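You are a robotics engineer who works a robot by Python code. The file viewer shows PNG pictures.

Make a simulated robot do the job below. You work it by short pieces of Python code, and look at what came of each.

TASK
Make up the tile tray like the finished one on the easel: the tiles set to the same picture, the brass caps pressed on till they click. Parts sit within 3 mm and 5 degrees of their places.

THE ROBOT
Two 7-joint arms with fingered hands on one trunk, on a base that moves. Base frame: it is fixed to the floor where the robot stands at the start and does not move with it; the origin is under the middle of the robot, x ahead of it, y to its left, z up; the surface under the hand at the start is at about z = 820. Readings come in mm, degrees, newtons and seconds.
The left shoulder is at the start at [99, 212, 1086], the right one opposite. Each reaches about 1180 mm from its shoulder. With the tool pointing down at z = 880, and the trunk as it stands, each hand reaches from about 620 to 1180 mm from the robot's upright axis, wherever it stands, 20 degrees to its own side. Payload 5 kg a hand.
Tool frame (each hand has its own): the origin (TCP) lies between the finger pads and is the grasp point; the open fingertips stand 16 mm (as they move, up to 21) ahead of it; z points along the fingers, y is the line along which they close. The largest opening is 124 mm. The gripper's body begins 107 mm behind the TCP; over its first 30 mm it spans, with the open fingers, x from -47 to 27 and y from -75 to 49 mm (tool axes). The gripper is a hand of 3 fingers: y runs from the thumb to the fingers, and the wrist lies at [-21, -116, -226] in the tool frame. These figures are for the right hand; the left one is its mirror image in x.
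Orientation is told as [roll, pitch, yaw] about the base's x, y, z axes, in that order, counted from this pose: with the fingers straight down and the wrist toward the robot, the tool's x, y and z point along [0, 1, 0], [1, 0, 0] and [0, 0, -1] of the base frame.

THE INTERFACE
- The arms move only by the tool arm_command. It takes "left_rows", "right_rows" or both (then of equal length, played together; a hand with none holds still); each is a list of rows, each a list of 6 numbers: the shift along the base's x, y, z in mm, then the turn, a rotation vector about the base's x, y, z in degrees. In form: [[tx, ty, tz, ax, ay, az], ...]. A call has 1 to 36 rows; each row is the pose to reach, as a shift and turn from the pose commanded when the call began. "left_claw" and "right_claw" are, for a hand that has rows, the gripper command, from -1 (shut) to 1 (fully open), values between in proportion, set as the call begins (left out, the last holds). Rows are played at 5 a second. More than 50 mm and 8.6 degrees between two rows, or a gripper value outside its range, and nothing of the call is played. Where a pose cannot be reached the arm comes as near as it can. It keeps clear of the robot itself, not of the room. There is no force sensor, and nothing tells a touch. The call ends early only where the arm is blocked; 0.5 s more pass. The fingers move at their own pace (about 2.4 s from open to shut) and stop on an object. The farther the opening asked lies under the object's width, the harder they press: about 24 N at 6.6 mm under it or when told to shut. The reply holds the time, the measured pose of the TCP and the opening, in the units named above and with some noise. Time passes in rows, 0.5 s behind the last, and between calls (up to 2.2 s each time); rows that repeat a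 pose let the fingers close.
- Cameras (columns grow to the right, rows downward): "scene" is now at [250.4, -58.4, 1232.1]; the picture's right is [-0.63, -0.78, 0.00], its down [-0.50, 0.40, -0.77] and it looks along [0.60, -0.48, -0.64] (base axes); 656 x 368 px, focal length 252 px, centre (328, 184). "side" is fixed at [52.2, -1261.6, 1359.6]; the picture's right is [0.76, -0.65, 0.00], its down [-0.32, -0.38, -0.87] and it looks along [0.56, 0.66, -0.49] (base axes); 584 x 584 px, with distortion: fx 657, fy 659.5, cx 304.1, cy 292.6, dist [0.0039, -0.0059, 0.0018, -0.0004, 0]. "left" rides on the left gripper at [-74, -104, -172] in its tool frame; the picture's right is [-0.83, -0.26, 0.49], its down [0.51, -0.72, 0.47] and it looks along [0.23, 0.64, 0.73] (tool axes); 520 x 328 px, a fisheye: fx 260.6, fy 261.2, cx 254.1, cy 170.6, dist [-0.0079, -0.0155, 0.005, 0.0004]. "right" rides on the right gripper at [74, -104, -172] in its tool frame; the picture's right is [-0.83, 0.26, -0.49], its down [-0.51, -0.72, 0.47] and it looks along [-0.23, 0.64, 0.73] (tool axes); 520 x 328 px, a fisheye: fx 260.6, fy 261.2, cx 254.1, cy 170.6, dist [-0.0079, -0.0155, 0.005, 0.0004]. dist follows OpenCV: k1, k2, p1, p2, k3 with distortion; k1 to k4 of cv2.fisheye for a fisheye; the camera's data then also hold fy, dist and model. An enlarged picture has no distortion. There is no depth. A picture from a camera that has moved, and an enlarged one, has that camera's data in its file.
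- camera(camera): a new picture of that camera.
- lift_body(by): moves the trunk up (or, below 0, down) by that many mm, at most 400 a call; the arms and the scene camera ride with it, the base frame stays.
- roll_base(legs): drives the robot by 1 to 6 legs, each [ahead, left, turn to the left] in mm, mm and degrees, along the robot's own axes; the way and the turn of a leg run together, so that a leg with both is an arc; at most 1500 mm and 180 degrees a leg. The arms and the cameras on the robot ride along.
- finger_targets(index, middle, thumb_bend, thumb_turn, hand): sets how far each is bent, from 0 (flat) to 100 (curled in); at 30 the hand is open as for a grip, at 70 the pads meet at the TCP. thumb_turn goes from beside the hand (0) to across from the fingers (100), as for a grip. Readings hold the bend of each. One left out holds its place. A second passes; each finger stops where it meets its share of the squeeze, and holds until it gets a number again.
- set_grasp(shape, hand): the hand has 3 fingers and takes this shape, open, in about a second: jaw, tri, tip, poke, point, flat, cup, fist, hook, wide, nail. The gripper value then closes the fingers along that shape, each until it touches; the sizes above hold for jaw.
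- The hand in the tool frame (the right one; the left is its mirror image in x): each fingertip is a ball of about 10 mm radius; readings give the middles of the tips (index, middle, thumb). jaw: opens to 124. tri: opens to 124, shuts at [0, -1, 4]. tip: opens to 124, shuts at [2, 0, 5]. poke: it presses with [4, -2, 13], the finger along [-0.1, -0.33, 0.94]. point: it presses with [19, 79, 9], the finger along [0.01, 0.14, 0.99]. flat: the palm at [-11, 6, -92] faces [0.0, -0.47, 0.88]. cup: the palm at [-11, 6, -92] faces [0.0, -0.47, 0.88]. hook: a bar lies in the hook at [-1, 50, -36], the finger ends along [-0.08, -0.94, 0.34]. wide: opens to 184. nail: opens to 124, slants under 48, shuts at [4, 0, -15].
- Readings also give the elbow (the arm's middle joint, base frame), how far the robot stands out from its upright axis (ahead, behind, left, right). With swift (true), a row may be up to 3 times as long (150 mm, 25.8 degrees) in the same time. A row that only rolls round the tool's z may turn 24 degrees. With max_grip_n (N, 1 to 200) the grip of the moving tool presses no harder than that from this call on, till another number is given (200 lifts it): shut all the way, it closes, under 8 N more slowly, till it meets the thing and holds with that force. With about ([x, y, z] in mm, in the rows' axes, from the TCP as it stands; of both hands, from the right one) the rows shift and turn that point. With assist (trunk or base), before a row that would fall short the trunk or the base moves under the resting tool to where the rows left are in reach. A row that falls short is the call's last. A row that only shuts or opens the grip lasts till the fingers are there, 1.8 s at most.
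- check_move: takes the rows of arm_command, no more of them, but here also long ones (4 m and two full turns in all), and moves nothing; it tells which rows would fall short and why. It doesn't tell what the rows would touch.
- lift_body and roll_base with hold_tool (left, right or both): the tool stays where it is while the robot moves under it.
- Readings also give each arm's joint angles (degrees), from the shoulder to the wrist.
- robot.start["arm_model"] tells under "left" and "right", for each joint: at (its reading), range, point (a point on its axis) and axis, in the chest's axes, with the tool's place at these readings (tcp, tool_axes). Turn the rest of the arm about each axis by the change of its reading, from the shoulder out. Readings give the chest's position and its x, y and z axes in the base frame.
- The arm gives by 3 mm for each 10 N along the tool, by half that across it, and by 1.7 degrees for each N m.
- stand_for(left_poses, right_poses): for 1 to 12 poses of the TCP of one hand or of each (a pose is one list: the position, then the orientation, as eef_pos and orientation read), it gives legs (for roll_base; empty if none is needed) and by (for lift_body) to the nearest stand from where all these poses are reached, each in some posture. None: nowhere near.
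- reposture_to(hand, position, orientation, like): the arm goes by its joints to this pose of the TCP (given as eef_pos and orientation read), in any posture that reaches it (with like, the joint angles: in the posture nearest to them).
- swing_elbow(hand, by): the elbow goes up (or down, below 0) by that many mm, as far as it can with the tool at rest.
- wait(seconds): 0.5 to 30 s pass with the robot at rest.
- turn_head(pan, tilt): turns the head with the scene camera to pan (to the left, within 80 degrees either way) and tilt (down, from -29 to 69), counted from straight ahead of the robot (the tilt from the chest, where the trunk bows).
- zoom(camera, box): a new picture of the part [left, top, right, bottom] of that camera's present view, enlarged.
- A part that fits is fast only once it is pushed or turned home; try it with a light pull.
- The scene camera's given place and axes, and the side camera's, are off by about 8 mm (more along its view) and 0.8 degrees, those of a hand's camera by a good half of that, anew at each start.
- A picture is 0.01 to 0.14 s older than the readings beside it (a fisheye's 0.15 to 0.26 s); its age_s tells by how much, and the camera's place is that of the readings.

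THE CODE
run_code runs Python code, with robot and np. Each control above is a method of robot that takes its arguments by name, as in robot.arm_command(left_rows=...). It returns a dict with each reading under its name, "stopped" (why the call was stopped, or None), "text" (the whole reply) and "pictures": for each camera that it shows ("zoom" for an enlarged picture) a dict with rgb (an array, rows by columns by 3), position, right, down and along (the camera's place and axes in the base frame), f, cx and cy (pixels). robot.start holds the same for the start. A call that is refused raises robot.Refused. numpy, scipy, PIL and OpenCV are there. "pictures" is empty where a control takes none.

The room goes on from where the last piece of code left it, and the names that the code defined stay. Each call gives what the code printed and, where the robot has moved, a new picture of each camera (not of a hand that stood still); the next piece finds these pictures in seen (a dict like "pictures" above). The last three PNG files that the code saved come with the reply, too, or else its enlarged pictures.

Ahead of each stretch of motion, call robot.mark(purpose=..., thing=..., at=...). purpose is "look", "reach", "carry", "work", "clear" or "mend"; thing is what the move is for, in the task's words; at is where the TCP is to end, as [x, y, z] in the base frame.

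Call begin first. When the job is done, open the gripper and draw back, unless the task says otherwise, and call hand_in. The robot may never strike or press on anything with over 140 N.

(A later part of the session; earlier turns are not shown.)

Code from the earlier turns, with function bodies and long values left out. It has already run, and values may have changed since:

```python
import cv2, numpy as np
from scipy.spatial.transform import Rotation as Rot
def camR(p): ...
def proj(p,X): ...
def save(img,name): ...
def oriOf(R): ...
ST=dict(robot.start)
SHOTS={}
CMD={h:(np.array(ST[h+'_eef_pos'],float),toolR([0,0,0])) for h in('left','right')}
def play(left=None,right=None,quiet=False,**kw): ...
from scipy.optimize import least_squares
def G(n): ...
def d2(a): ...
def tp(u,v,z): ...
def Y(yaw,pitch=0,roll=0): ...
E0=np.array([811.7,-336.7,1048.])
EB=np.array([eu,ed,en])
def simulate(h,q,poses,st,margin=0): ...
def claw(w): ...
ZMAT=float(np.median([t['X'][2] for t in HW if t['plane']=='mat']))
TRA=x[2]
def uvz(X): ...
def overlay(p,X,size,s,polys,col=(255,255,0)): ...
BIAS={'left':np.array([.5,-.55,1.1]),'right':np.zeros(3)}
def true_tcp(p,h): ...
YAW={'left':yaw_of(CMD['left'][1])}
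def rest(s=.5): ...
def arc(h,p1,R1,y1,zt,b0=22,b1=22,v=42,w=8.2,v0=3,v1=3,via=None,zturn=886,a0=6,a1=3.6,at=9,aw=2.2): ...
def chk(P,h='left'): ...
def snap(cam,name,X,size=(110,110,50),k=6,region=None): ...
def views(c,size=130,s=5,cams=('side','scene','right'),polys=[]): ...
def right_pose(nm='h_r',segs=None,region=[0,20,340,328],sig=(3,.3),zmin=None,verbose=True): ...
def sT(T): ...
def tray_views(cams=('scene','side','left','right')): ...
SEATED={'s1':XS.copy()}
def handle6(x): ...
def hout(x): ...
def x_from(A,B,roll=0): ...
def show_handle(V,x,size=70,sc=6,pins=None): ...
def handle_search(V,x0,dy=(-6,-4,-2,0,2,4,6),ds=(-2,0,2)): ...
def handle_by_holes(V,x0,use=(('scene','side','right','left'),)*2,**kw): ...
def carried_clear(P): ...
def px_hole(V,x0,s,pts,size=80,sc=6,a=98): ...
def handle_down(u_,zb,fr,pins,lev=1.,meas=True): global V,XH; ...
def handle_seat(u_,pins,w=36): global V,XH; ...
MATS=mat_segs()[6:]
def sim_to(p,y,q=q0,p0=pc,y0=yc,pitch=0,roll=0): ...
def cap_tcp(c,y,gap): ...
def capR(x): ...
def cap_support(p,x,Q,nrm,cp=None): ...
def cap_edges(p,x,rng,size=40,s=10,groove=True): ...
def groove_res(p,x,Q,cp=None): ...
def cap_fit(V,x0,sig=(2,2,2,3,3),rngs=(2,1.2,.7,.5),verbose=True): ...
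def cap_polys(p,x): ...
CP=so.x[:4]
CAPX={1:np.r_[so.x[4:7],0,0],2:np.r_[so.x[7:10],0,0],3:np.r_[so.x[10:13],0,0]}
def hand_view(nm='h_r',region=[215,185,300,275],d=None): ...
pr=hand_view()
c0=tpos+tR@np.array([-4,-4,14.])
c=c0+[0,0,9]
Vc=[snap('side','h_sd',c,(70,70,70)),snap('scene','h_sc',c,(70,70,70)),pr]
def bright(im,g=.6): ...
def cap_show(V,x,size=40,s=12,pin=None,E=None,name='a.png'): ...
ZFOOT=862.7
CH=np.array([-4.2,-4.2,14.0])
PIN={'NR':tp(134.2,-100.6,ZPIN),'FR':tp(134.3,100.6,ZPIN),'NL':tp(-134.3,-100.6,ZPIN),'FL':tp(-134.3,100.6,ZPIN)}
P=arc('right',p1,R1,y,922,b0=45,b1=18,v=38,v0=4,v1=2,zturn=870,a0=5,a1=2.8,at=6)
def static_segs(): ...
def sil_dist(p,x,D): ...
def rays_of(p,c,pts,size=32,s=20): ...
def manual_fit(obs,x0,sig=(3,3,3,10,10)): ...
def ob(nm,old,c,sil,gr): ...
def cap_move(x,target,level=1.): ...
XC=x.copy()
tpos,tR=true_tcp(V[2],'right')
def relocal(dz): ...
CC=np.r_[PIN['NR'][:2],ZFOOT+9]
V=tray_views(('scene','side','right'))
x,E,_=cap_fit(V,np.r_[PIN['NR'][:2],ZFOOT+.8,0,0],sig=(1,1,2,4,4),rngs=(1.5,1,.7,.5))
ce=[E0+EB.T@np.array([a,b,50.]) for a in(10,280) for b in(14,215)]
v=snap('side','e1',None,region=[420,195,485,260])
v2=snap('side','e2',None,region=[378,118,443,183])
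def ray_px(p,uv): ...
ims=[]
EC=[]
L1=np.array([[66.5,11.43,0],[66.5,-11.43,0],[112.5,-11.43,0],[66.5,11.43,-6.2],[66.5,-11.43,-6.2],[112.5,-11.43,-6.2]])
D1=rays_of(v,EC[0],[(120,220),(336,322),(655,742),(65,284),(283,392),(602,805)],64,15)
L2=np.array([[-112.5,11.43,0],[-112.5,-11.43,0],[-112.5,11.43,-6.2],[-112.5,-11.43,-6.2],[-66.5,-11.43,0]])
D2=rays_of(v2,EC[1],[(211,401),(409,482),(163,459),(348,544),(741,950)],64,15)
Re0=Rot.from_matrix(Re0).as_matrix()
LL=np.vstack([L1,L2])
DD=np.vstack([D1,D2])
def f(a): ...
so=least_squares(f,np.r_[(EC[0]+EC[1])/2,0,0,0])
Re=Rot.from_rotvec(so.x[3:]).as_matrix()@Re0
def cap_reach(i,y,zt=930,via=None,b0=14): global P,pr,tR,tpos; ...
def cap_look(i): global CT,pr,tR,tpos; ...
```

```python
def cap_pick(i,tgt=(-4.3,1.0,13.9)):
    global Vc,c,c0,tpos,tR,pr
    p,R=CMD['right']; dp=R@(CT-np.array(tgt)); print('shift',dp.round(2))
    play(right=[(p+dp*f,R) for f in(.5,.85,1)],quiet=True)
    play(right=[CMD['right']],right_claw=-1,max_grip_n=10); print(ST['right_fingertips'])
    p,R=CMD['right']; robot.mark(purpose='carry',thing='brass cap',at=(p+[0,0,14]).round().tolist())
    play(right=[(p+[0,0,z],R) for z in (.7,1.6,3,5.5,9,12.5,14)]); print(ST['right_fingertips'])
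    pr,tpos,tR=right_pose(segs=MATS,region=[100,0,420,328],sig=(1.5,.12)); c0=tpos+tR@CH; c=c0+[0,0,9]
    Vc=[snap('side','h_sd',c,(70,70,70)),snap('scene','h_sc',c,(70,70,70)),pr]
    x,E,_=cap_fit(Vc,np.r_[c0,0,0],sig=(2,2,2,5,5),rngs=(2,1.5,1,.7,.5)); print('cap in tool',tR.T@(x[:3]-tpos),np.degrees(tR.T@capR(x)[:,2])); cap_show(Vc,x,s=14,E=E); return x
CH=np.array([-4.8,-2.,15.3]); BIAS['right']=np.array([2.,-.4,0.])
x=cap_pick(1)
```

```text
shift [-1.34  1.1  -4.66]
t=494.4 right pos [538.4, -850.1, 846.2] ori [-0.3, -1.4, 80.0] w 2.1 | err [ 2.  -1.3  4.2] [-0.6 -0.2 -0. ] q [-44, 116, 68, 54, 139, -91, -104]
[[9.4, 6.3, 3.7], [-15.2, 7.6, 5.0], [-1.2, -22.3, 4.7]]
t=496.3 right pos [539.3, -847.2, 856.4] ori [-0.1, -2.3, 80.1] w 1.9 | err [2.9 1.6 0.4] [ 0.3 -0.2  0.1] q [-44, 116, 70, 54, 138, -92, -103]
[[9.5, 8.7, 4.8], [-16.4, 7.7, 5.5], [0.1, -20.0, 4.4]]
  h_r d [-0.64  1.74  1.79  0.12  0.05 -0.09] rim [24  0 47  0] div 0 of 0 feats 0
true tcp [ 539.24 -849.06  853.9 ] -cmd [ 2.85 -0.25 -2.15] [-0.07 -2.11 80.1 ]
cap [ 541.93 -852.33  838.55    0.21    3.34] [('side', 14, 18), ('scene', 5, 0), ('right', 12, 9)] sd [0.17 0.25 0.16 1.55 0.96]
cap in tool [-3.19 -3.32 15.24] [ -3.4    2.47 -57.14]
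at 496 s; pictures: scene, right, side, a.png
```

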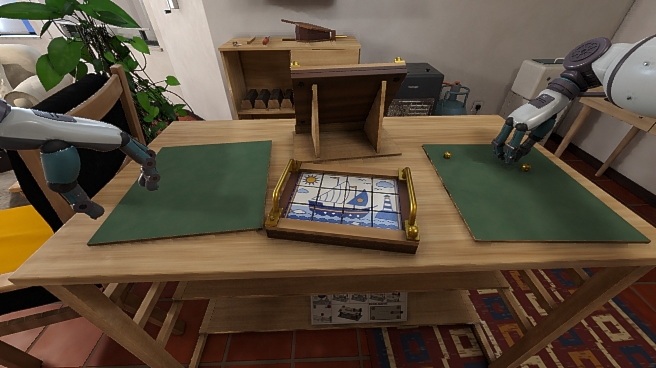

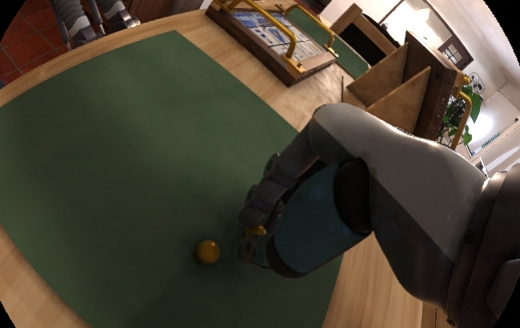

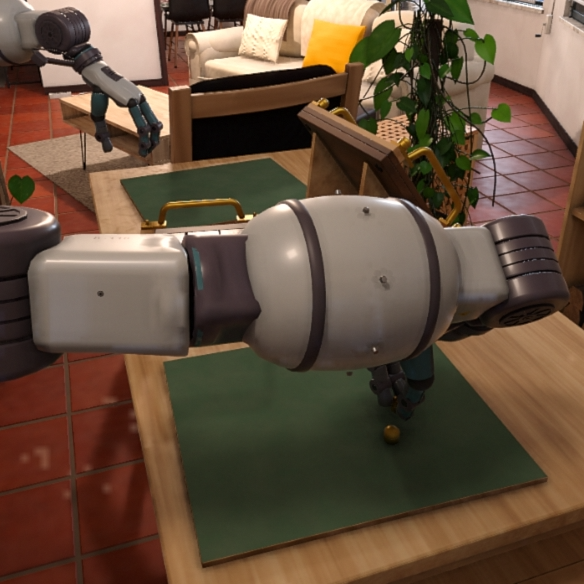

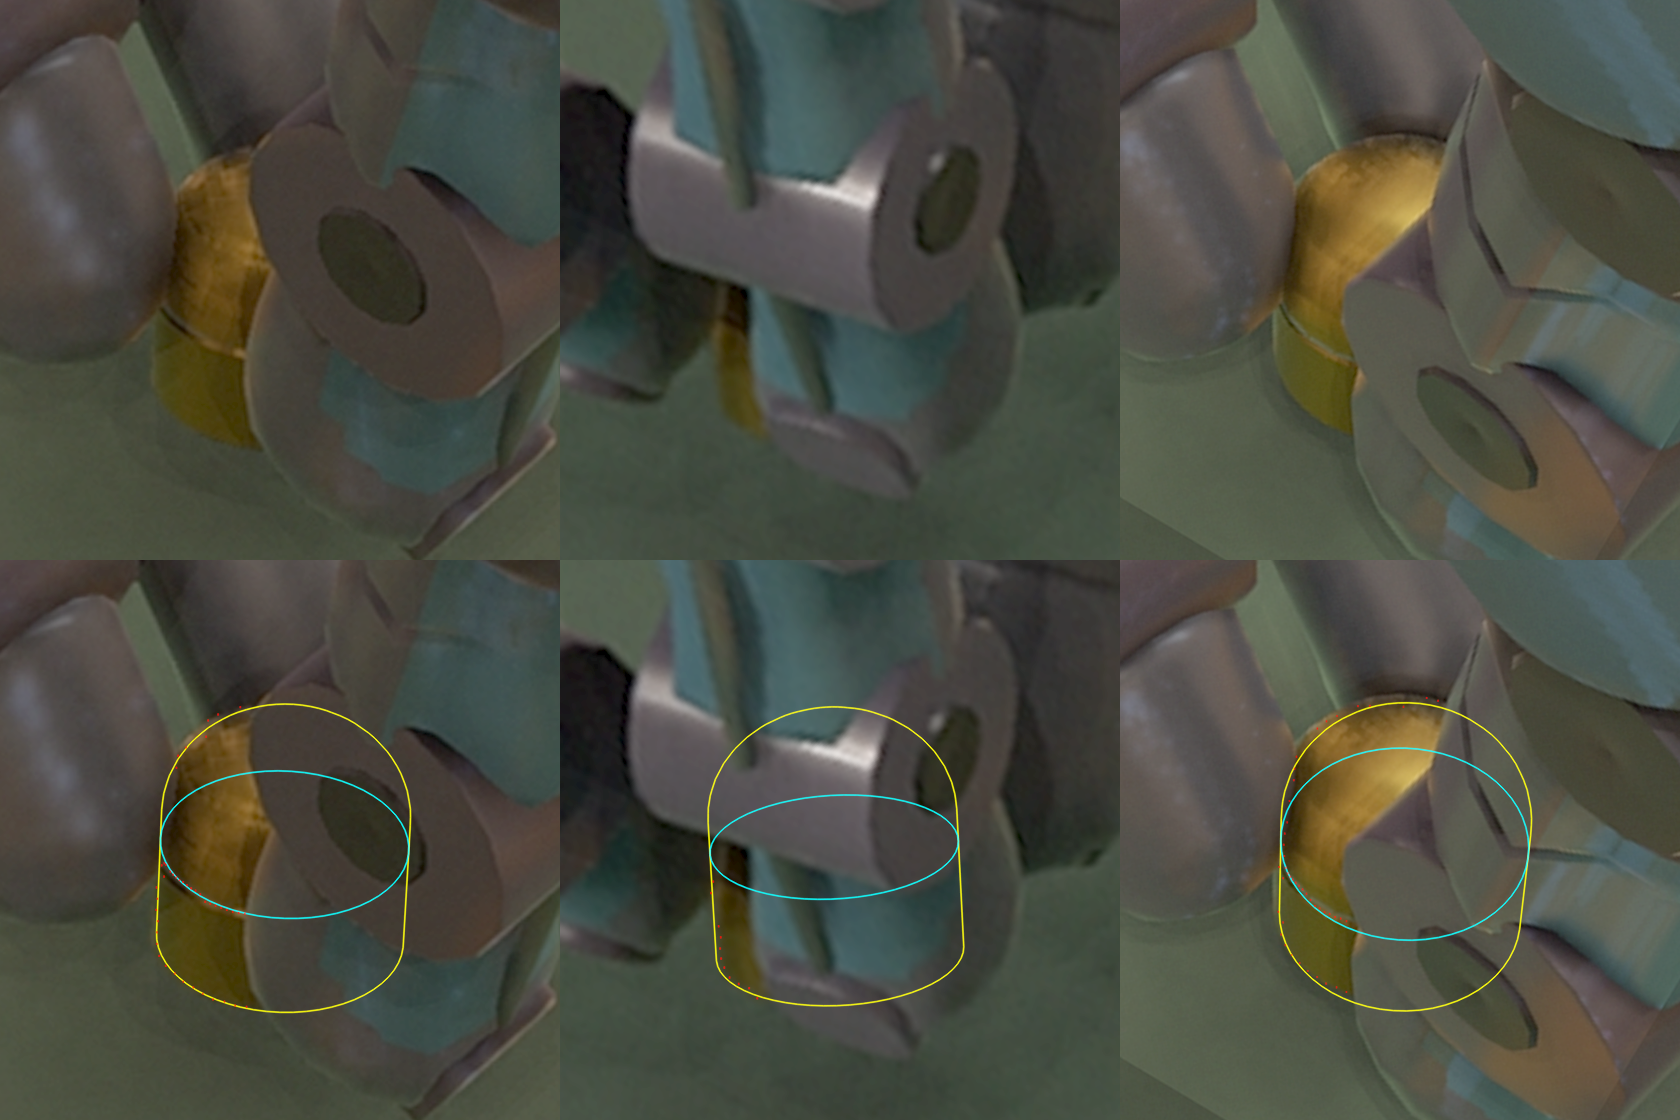

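```python
def upright(y,ax):
    """tool rotation at yaw y that stands the cap axis ax (tool axes) upright"""
    R=Y(y); a=R@(np.array(ax)/np.linalg.norm(ax)); w=np.cross(a,[0,0,1.]); return Rot.from_rotvec(w/np.linalg.norm(w)*np.arcsin(np.linalg.norm(w))).as_matrix()@R
def cap_carry(k,y,ch,ax,zt=934,via=None,cams=('scene','side','left','right')):
    global V,P,CC
    R1=upright(y,ax); p1=PIN[k]+[0,0,9]-R1@np.array(ch)-BIAS['right']
    P=arc('right',p1,R1,y,zt,b0=45,b1=18,v=42,v0=4,v1=2,zturn=870,a0=5,a1=2.8,at=7,via=via); s=simulate('right',np.array(ST['right_joint angles']),P,ST); print(len(P),s,oriOf(R1).round(1))
    if not(chk(P,'right') and s[2]>18): return
    robot.mark(purpose='carry',thing='brass cap',at=p1.round().tolist())
    play(right=P); YAW['right']=y; rest(); print(ST['right_fingertips'])
    V=tray_views(cams); CC=PIN[k]+[0,0,18]; cap_meas(k,np.r_[PIN[k]+[0,0,9],0,0])
def cap_meas(k,x0,rngs=(2.5,1.5,1,.7,.5),sig=(2,2,2,3,3)):
    global XC,tpos,tR
    XC,E,_=cap_fit(V,x0,sig=sig,rngs=rngs); tpos,tR=true_tcp(V[-1],'right')
    print('from pin',(uvz(XC[:3])-uvz(PIN[k])).round(2),'over foot',round(XC[2]-ZFOOT,2),'in tool',(tR.T@(XC[:3]-tpos)).round(2),np.degrees(tR.T@capR(XC)[:,2]).round(1),'tcp-cmd',(tpos-CMD['right'][0]).round(2))
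    cap_show(V,XC,size=40,s=12,pin=PIN[k],E=E)
BIAS['right']=np.array([.8,.2,-.5])
cap_carry('NL',74.,(-4.,-2.8,15.3),(-3.2,3.2,-57.1),via=tp(170,10,0)[:2])
```

```text
28 (array([-31.1 , 138.03,  65.79, 117.64, 112.44, -35.62, -21.54]), 0.3, 179, 209, 7) [-3.2 -3.2 74.1]
every row is in reach
t=502.1 right pos [550.8, -200.0, 895.3] ori [-3.3, -3.1, 74.3] w 2.0 | err [ 1.7  1.4 -0.4] [-0.1 -0.1  0.2] q [-31, 138, 66, 117, 113, -36, -22]
[[7.2, 6.9, 4.9], [-15.5, 7.8, 5.4], [-1.1, -19.1, 3.4]]
  h_right d [-0.48  0.64 -0.74  0.01 -0.01 -0.28] rim [ 0 23  0 23  0  0 21 28] div 14 of 22 feats 25
cap [ 554.54 -204.57  879.16   -0.26    1.53] [('scene', 16, 19), ('side', 2, 0), ('left', 18, 1), ('right', 27, 19)] sd [0.12 0.21 0.1  1.23 0.65]
from pin [-0.07  0.54  8.16] over foot 16.46 in tool [-4.53 -1.92 16.31] [ -4.8   3.8 -57. ] tcp-cmd [ 0.43 -0.73 -0.43]
at 503 s; pictures: scene, right, side, a.png
```

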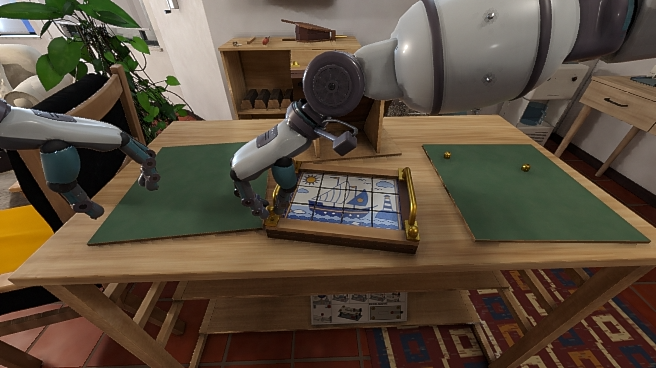

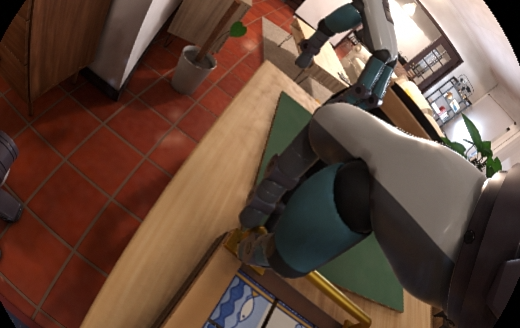

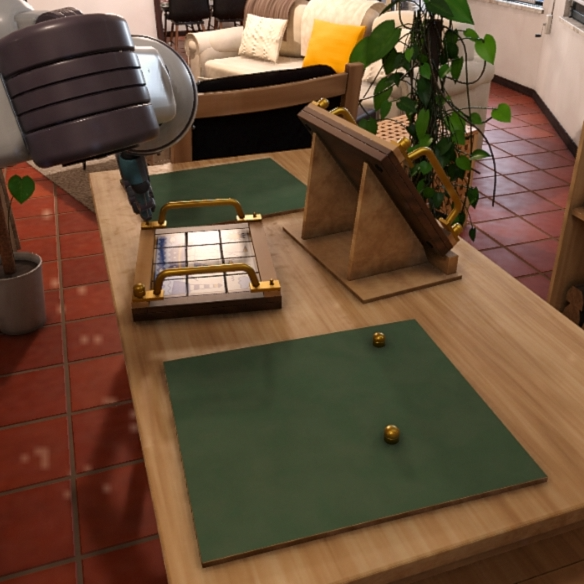

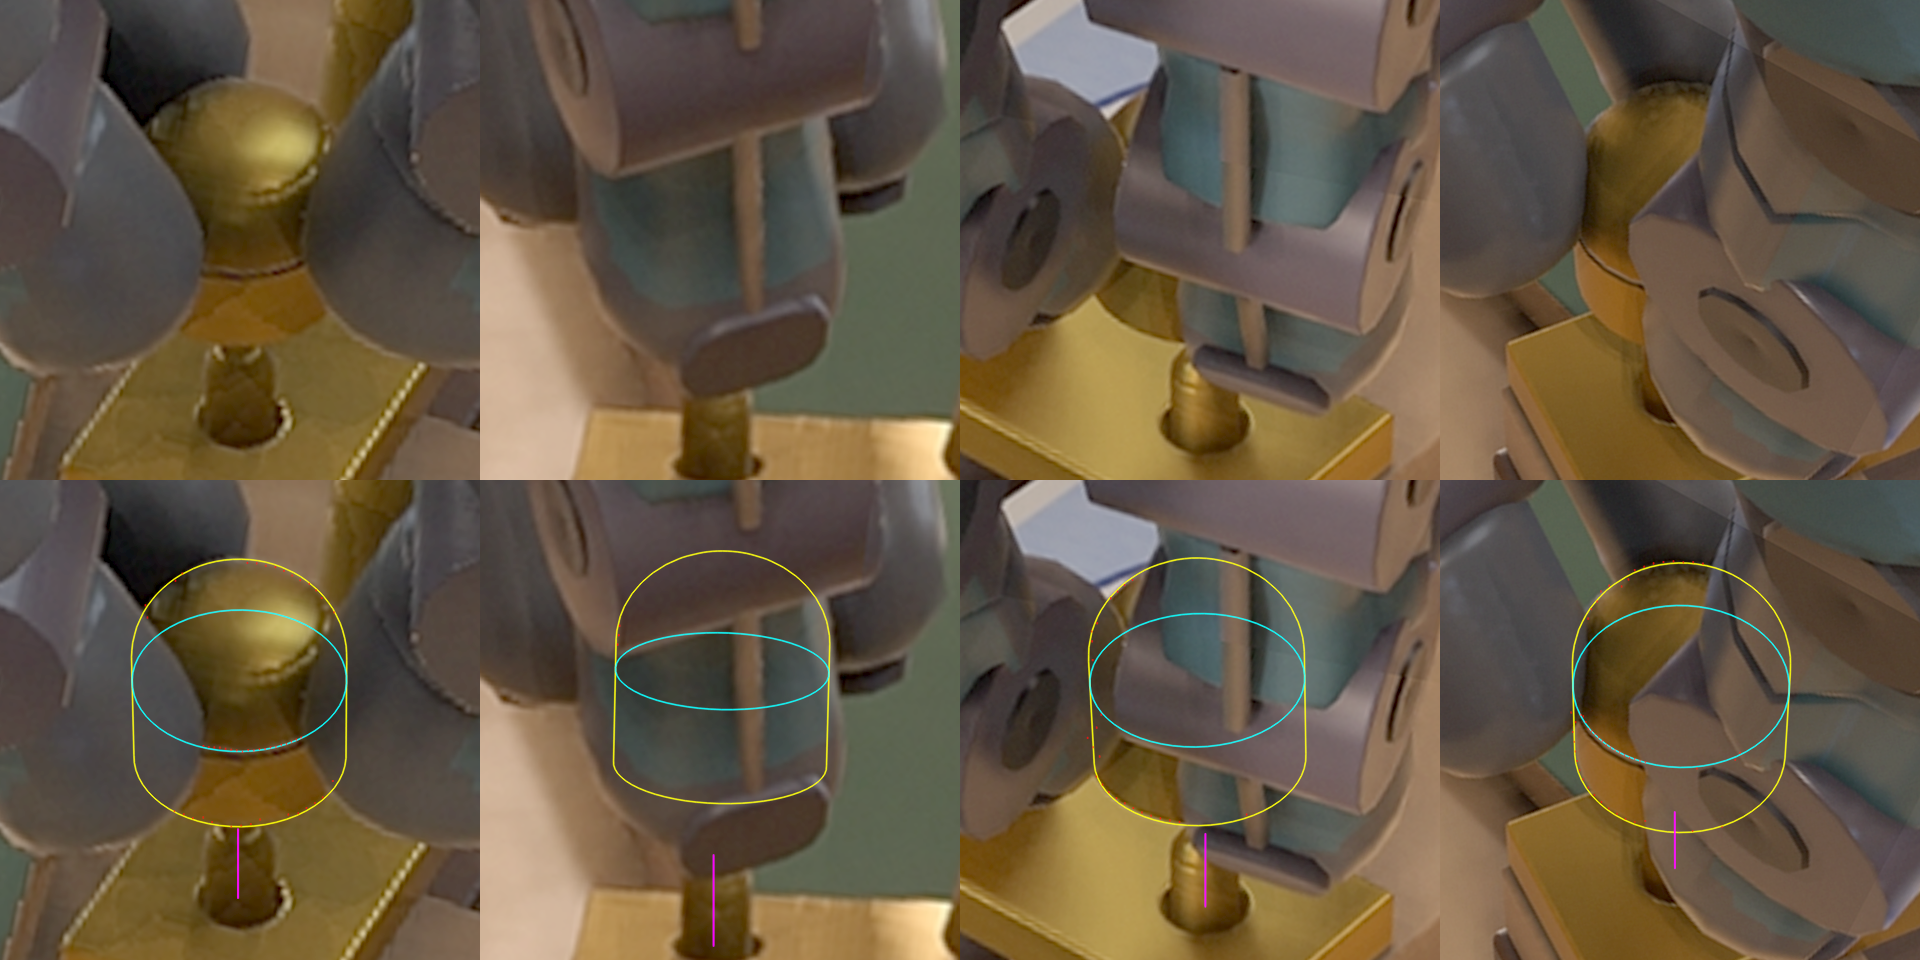

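```python
def cap_enter(k,level=.7,cams=('scene','side','left','right'),off=(0,0)):
    global V
    tgt=PIN[k]+[0,0,-3.]+d2(TRA-90)*off[0]+d2(TRA)*off[1]; p,R=cap_move(XC,tgt,level); d=XC[2]-tgt[2]
    robot.mark(purpose='carry',thing='brass cap',at=p.round().tolist())
    play(right=[(p+[0,0,d*f],R) for f in(.9,.72,.53,.37,.23,.1,0)]); print(ST['right_fingertips'])
    V=tray_views(cams); cap_meas(k,np.r_[tgt,0,0],rngs=(1.5,1,.7,.5),sig=(1,1,2,3,3))
cap_enter('NL',off=(0,.1))
```

```text
t=504.4 right pos [549.9, -200.2, 883.7] ori [-4.1, -3.4, 74.4] w 3.3 | err [ 1.5  1.  -0.7] [-0.2  0.2  0.3] q [-31, 138, 64, 118, 111, -34, -21]
[[9.0, 7.4, 4.5], [-14.7, 8.9, 4.9], [-1.1, -19.1, 3.4]]
  h_right d [-0.03  0.76 -1.12  0.03 -0.06 -0.23] rim [ 0 23  0 23  0  0 20 28] div 18 of 22 feats 25
cap [ 553.94 -204.62  868.39    0.38    1.02] [('scene', 11, 18), ('side', 0, 1), ('left', 10, 4), ('right', 22, 17)] sd [0.14 0.17 0.11 1.05 0.71]
from pin [ 0.27  0.04 -2.61] over foot 5.69 in tool [-4.35 -1.94 16.22] [ -5.4   3.5 -56.9] tcp-cmd [ 0.46 -0.96 -0.11]
at 504 s; pictures: scene, right, side, a.png
```

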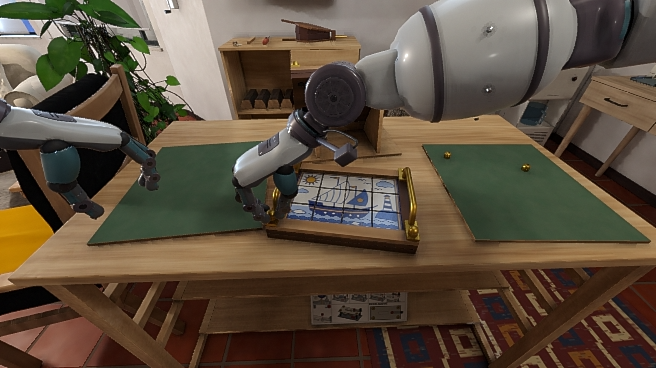

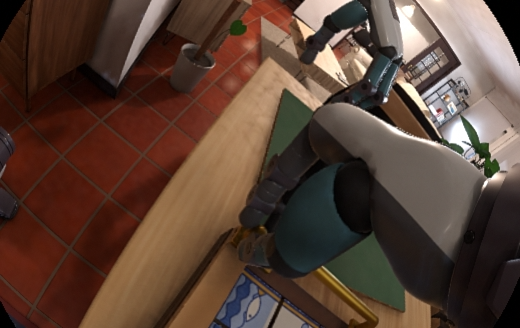

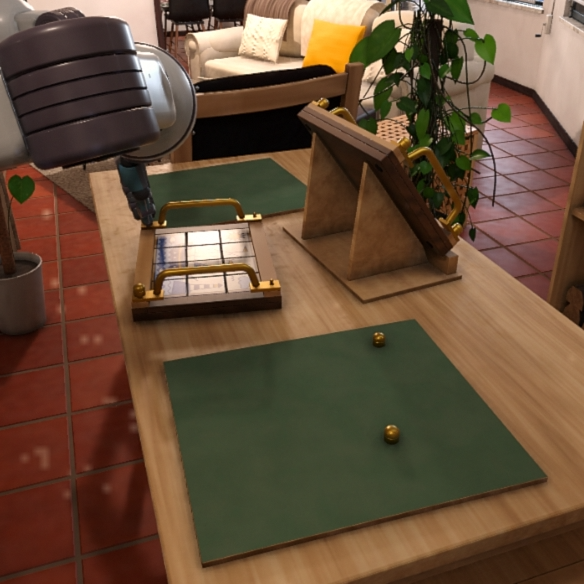

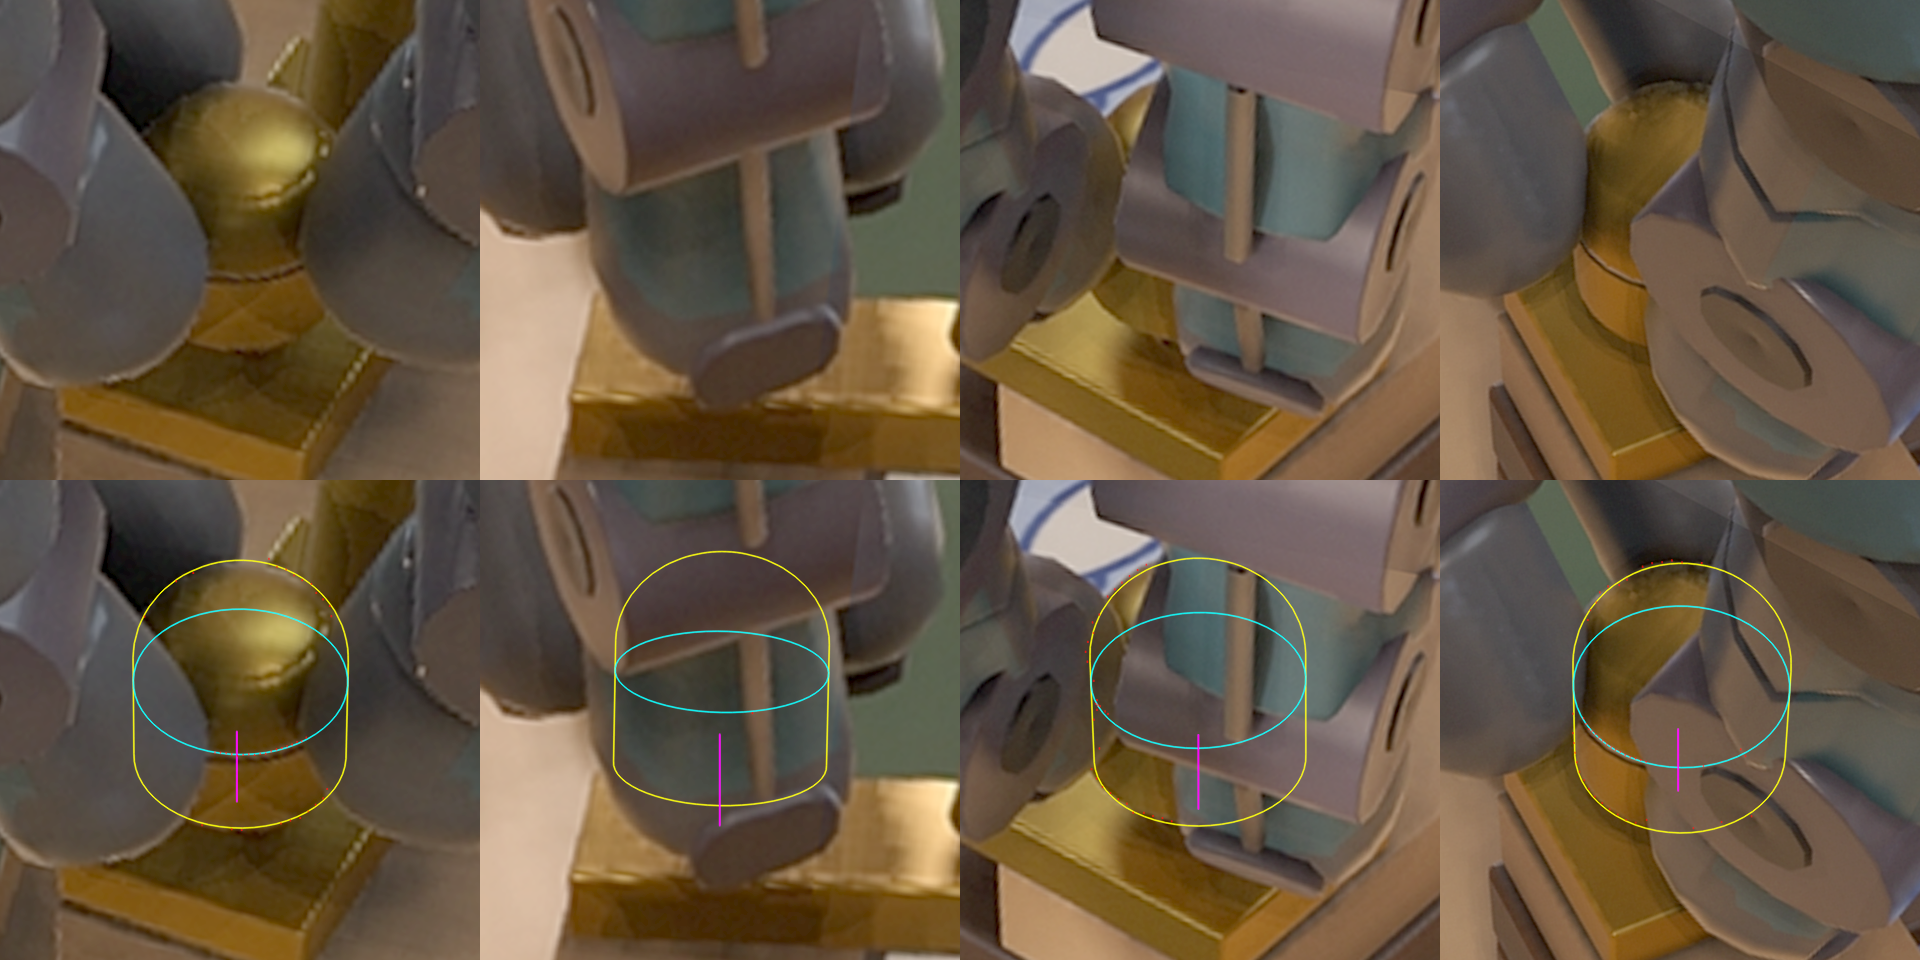

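```python
def views_dz(cams,dz):
    global V
    b=BIAS['right'].copy(); BIAS['right']=b+[0,0,dz]; V=tray_views(cams); BIAS['right']=b
def cap_press(k,cams=('scene','side','left','right'),over=7.):
    global PTRAVEL
    p,R=CMD['right']; d=XC[2]-ZFOOT-.8+over
    robot.mark(purpose='work',thing='brass cap',at=(p-[0,0,d]).round().tolist())
    play(right=[(p-[0,0,d*f],R) for f in(.06,.17,.3,.44,.58,.72,.85,.95,1)],right_claw=-1,max_grip_n=200); print(ST['right_fingertips'])
    views_dz(cams,over-.5); cap_meas(k,np.r_[PIN[k][:2],ZFOOT+1,0,0],rngs=(2,1.2,.7,.5),sig=(.7,.7,2,3,3))
BIAS['right']=np.array([.45,-.85,-.3])
cap_press('NL')
```

```text
t=506.2 right pos [550.2, -200.1, 878.6] ori [-4.5, -3.4, 74.4] w 1.6 | err [1.8 1.1 6.1] [-0.3 -0.2  0.2] q [-31, 139, 64, 118, 110, -33, -21]
[[8.2, 6.2, 4.3], [-16.9, 8.2, 5.5], [-0.9, -18.1, 4.7]]
  h_right d [ 0.51  2.15  0.82  0.03  0.04 -0.44] rim [ 0 22  0  2  0  0  5 28] div 11 of 21 feats 1
cap [ 553.6  -204.39  863.42   -0.49    3.25] [('scene', 12, 13), ('side', 4, 0), ('left', 21, 3), ('right', 4, 3)] sd [0.21 0.32 0.11 1.77 1.08]
from pin [ 0.25 -0.36 -7.58] over foot 0.72 in tool [-1.87 -1.26 14.56] [ -7.5   4.9 -56.6] tcp-cmd [ 2.4  -1.99  5.3 ]
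at 506 s; pictures: scene, right, side, a.png
```

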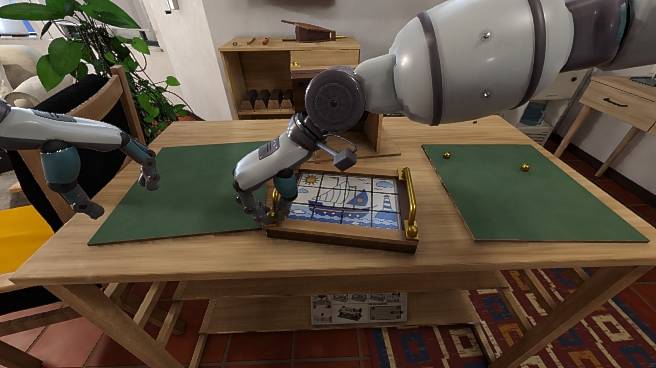

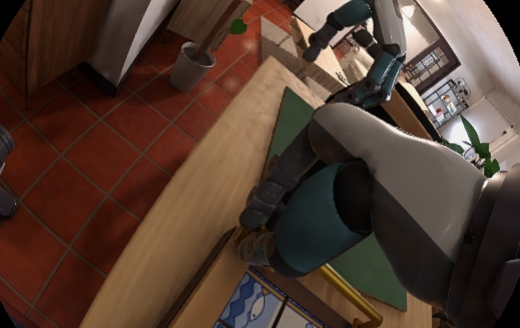

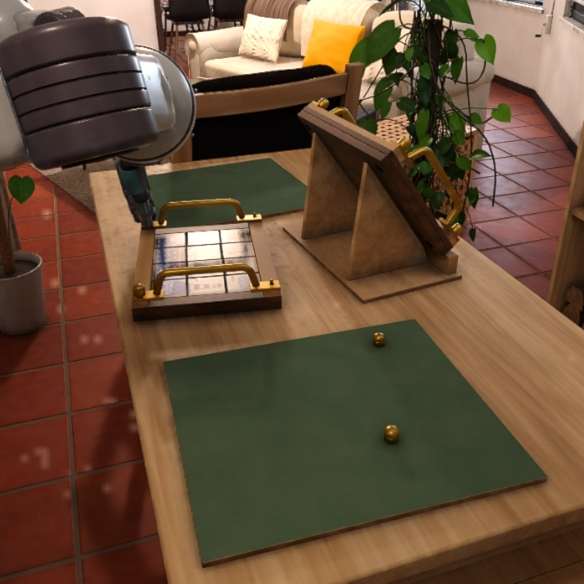

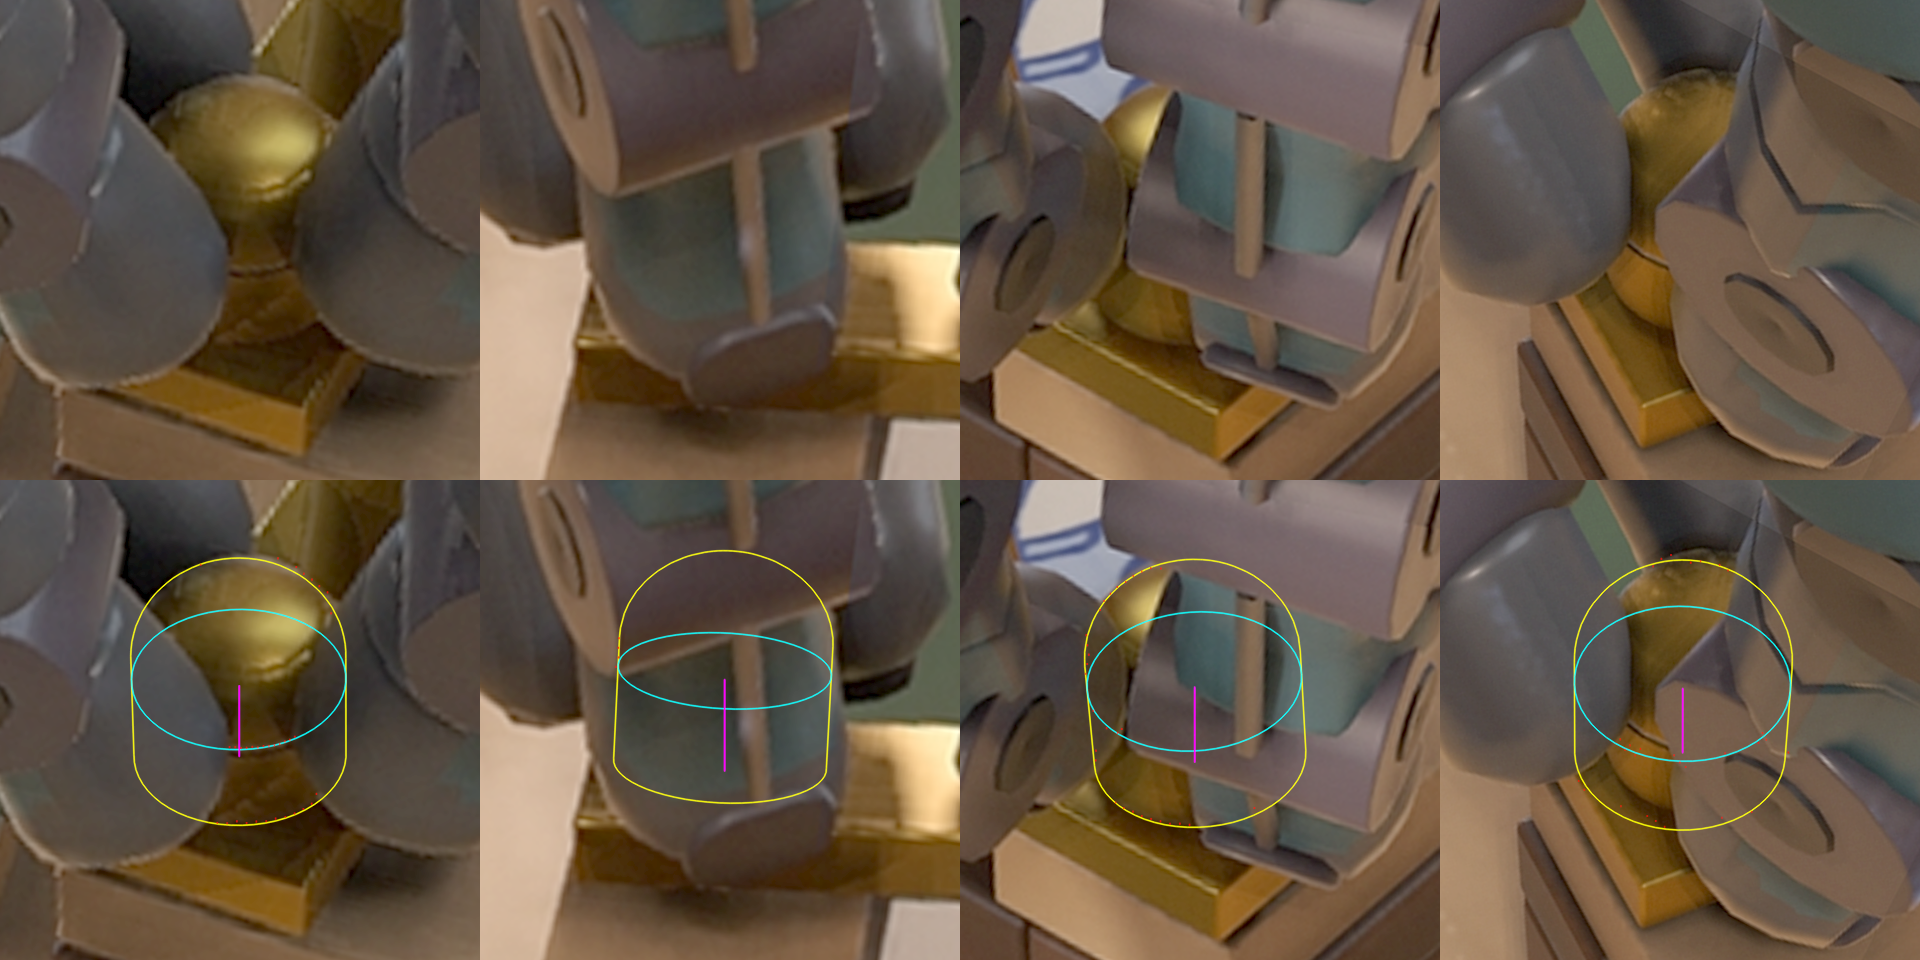

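```python
def cap_pull(k,cams=('scene','side','left','right'),over=7.,up=3.5,n=8):
    p,R=CMD['right']; d=over+up
    robot.mark(purpose='work',thing='brass cap',at=(p+[0,0,d]).round().tolist())
    play(right=[(p+[0,0,z],R) for z in(2,4.6,over-.6,over+.6,over+up*.55,over+up*.88,d)],right_claw=-1,max_grip_n=n); print(ST['right_fingertips'])
    views_dz(cams,-1); cap_meas(k,np.r_[PIN[k][:2],ZFOOT+1.2,0,0],rngs=(2.5,1.2,.7,.5),sig=(.7,.7,2,3,3))
cap_pull('NL')
```

```text
t=507.8 right pos [549.7, -200.2, 880.8] ori [-4.3, -3.8, 74.3] w 0.7 | err [ 1.3  1.  -2.2] [ 0.1 -0.1  0.1] q [-31, 138, 64, 118, 110, -33, -21]
[[9.3, 7.0, 4.8], [-15.6, 8.5, 4.6], [-1.1, -19.0, 4.2]]
  h_right d [ 0.48  2.37  1.28  0.04  0.03 -0.27] rim [ 0 23  0  3  0  0  4 27] div 10 of 22 feats 1
cap [ 553.61 -204.63  863.44   -0.47    3.53] [('scene', 23, 18), ('side', 3, 1), ('left', 13, 2), ('right', 11, 4)] sd [0.21 0.27 0.1  1.41 0.93]
from pin [ 0.45 -0.24 -7.56] over foot 0.74 in tool [-1.75 -1.83 16.94] [ -7.6   5.  -56.6] tcp-cmd [ 2.49 -1.83 -2.76]
at 508 s; pictures: scene, side, a.png
```

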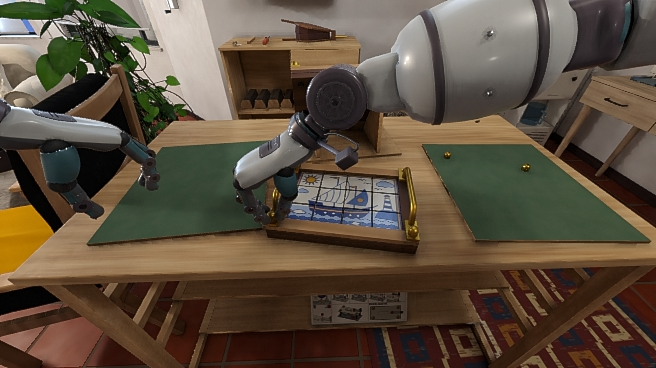

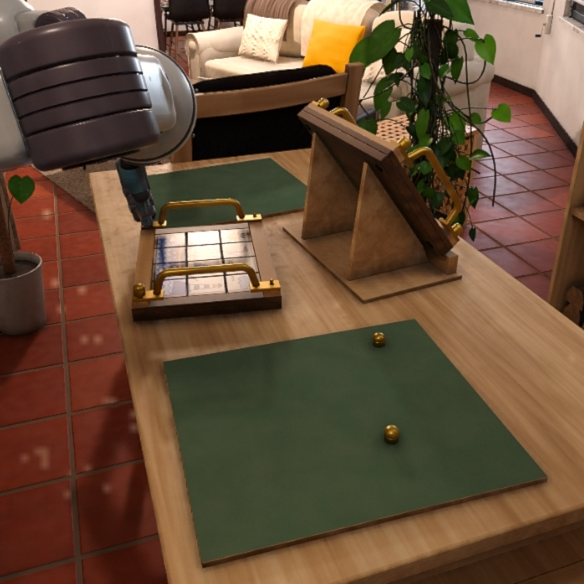

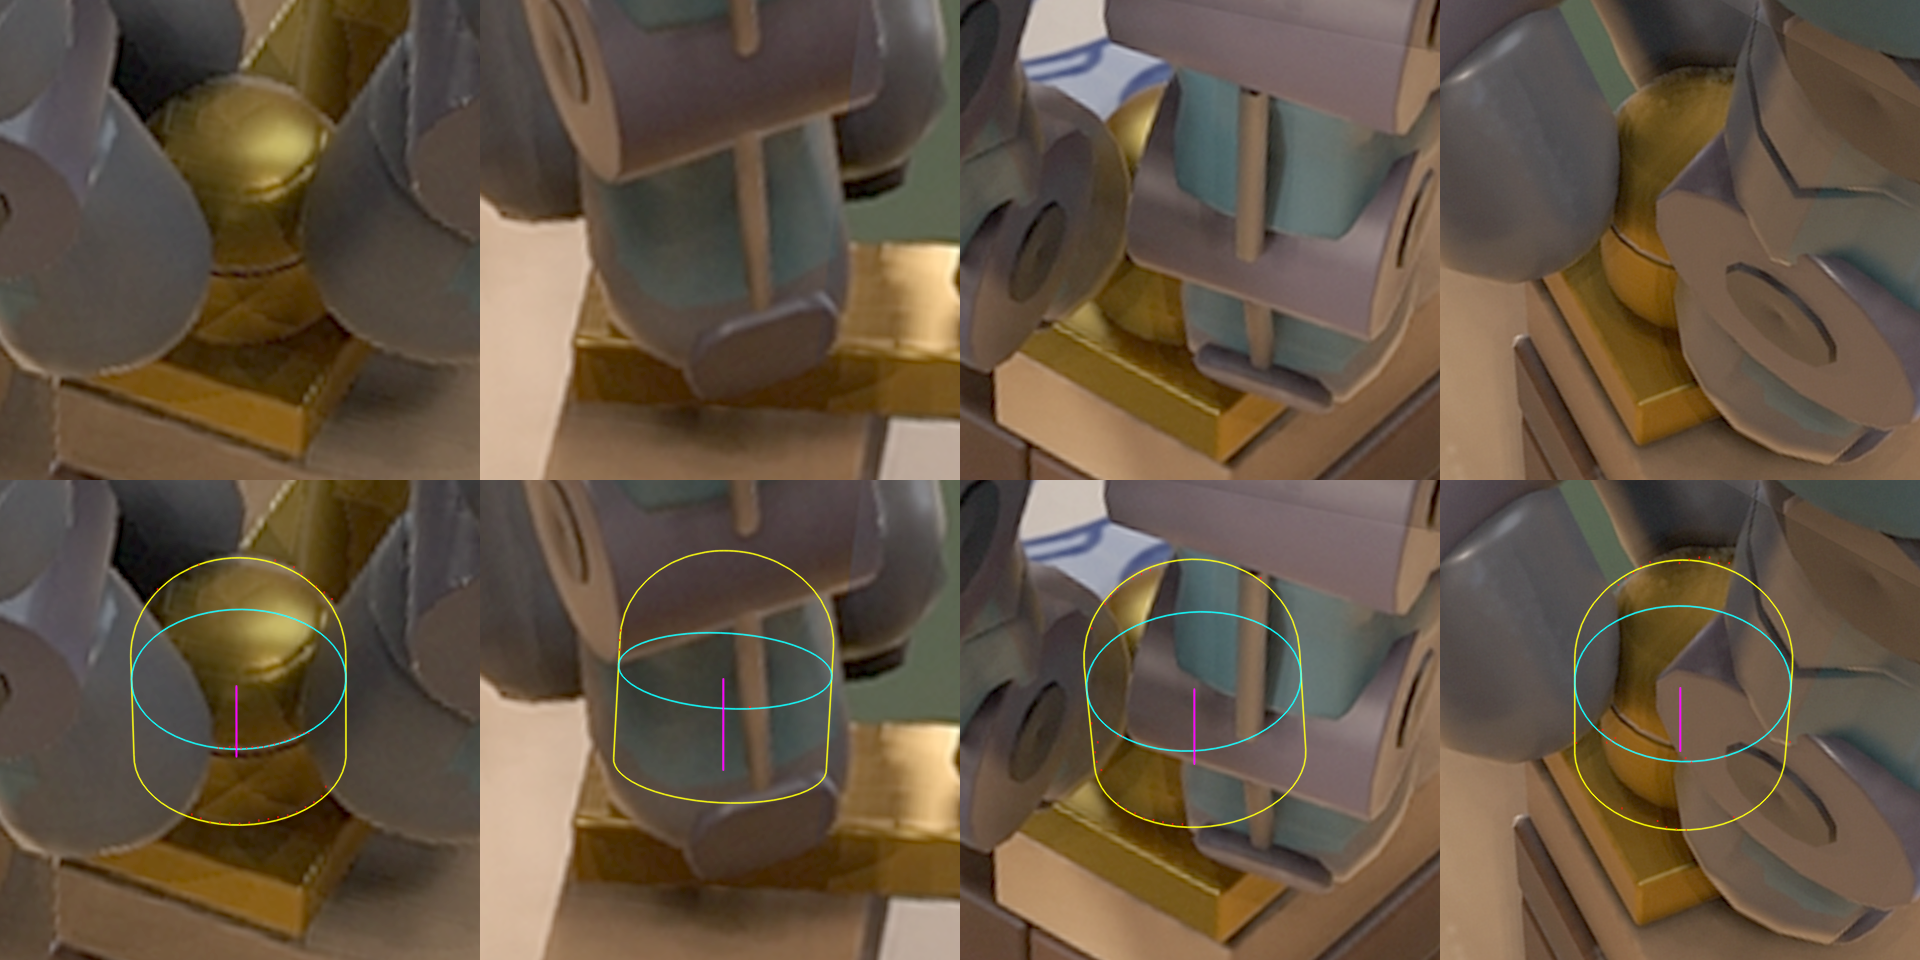

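```python
def cap_release(k):
    p,R=CMD['right']; robot.mark(purpose='clear',thing='brass cap',at=(p+[0,0,50]).round().tolist())
    play(right=[CMD['right']],right_claw=claw(33),max_grip_n=200); print(ST['right_fingertips'])
def cap_check(k,cams=('scene','side')):
    c=PIN[k]+[0,0,2]; Vk=[]
    for cam in cams:
        Vk.append(tray_views((cam,))[0])
    x,E,_=cap_fit(Vk,np.r_[PIN[k][:2],ZFOOT+.8,0,0],sig=(1,1,2,4,4),rngs=(1.5,1,.7,.5)); print(k,'from pin',(uvz(x[:3])-uvz(PIN[k]))[:2].round(2),'over foot',round(x[2]-ZFOOT,2)); SEATED[k]=x; return Vk,x,E
cap_release('NL'); BIAS['right']=np.array([1.8,-.2,-.6])
cap_reach(2,48.,zt=934,via=tp(170,10,0)[:2])
Vk,x,E=cap_check('NL',('scene','side','left')); cap_show(Vk,x,size=40,s=10,pin=PIN['NL'],name='b.png')
```

```text
t=509.3 right pos [550.9, -199.6, 882.2] ori [-4.5, -3.9, 74.4] w 33.5 | err [ 2.5  1.6 -0.8] [ 0.1 -0.4  0.2] q [-31, 138, 64, 118, 110, -33, -21]
[[8.2, 26.0, 4.9], [-15.1, 26.1, 5.0], [-0.1, -28.3, 3.7]]
27 (array([-34.65, 102.28,  62.09,  70.39, 134.89, -70.21, -76.29]), 0.3, 188, 196, 6)
every row is in reach
t=515.1 right pos [500.9, -874.0, 846.1] ori [0.0, -2.2, 48.0] w 33.5 | err [ 1.6  1.  -0.2] [ 0.1 -0.1 -0. ] q [-34, 102, 61, 70, 135, -70, -76]
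[[8.2, 26.0, 4.9], [-15.1, 26.1, 5.0], [0.3, -26.9, 2.5]]
  h_r d [-0.43  0.08  0.14  0.09  0.12 -0.15] rim [ 28   0   0 123] div 0 of 0 feats 0
true tcp [ 501.37 -874.96  845.77] -cmd [ 2.09  0.05 -0.53] [-0.16 -2.1  48.1 ]
cap [ 505.3  -876.1   828.68    0.      0.  ] [('right', 59, 27)] sd [0.3  0.09 0.41 0.01 0.01]
seen - known [0.32 0.47 0.06]
cap in tool [-3.63  1.15 17.15]
cap [ 554.11 -204.63  863.5     0.17    0.23] [('scene', 47, 39), ('side', 33, 39), ('left', 64, 28)] sd [0.07 0.1  0.05 0.44 0.39]
NL from pin [0.19 0.2 ] over foot 0.8
at 515 s; pictures: scene, right, side, a.png, b.png
```

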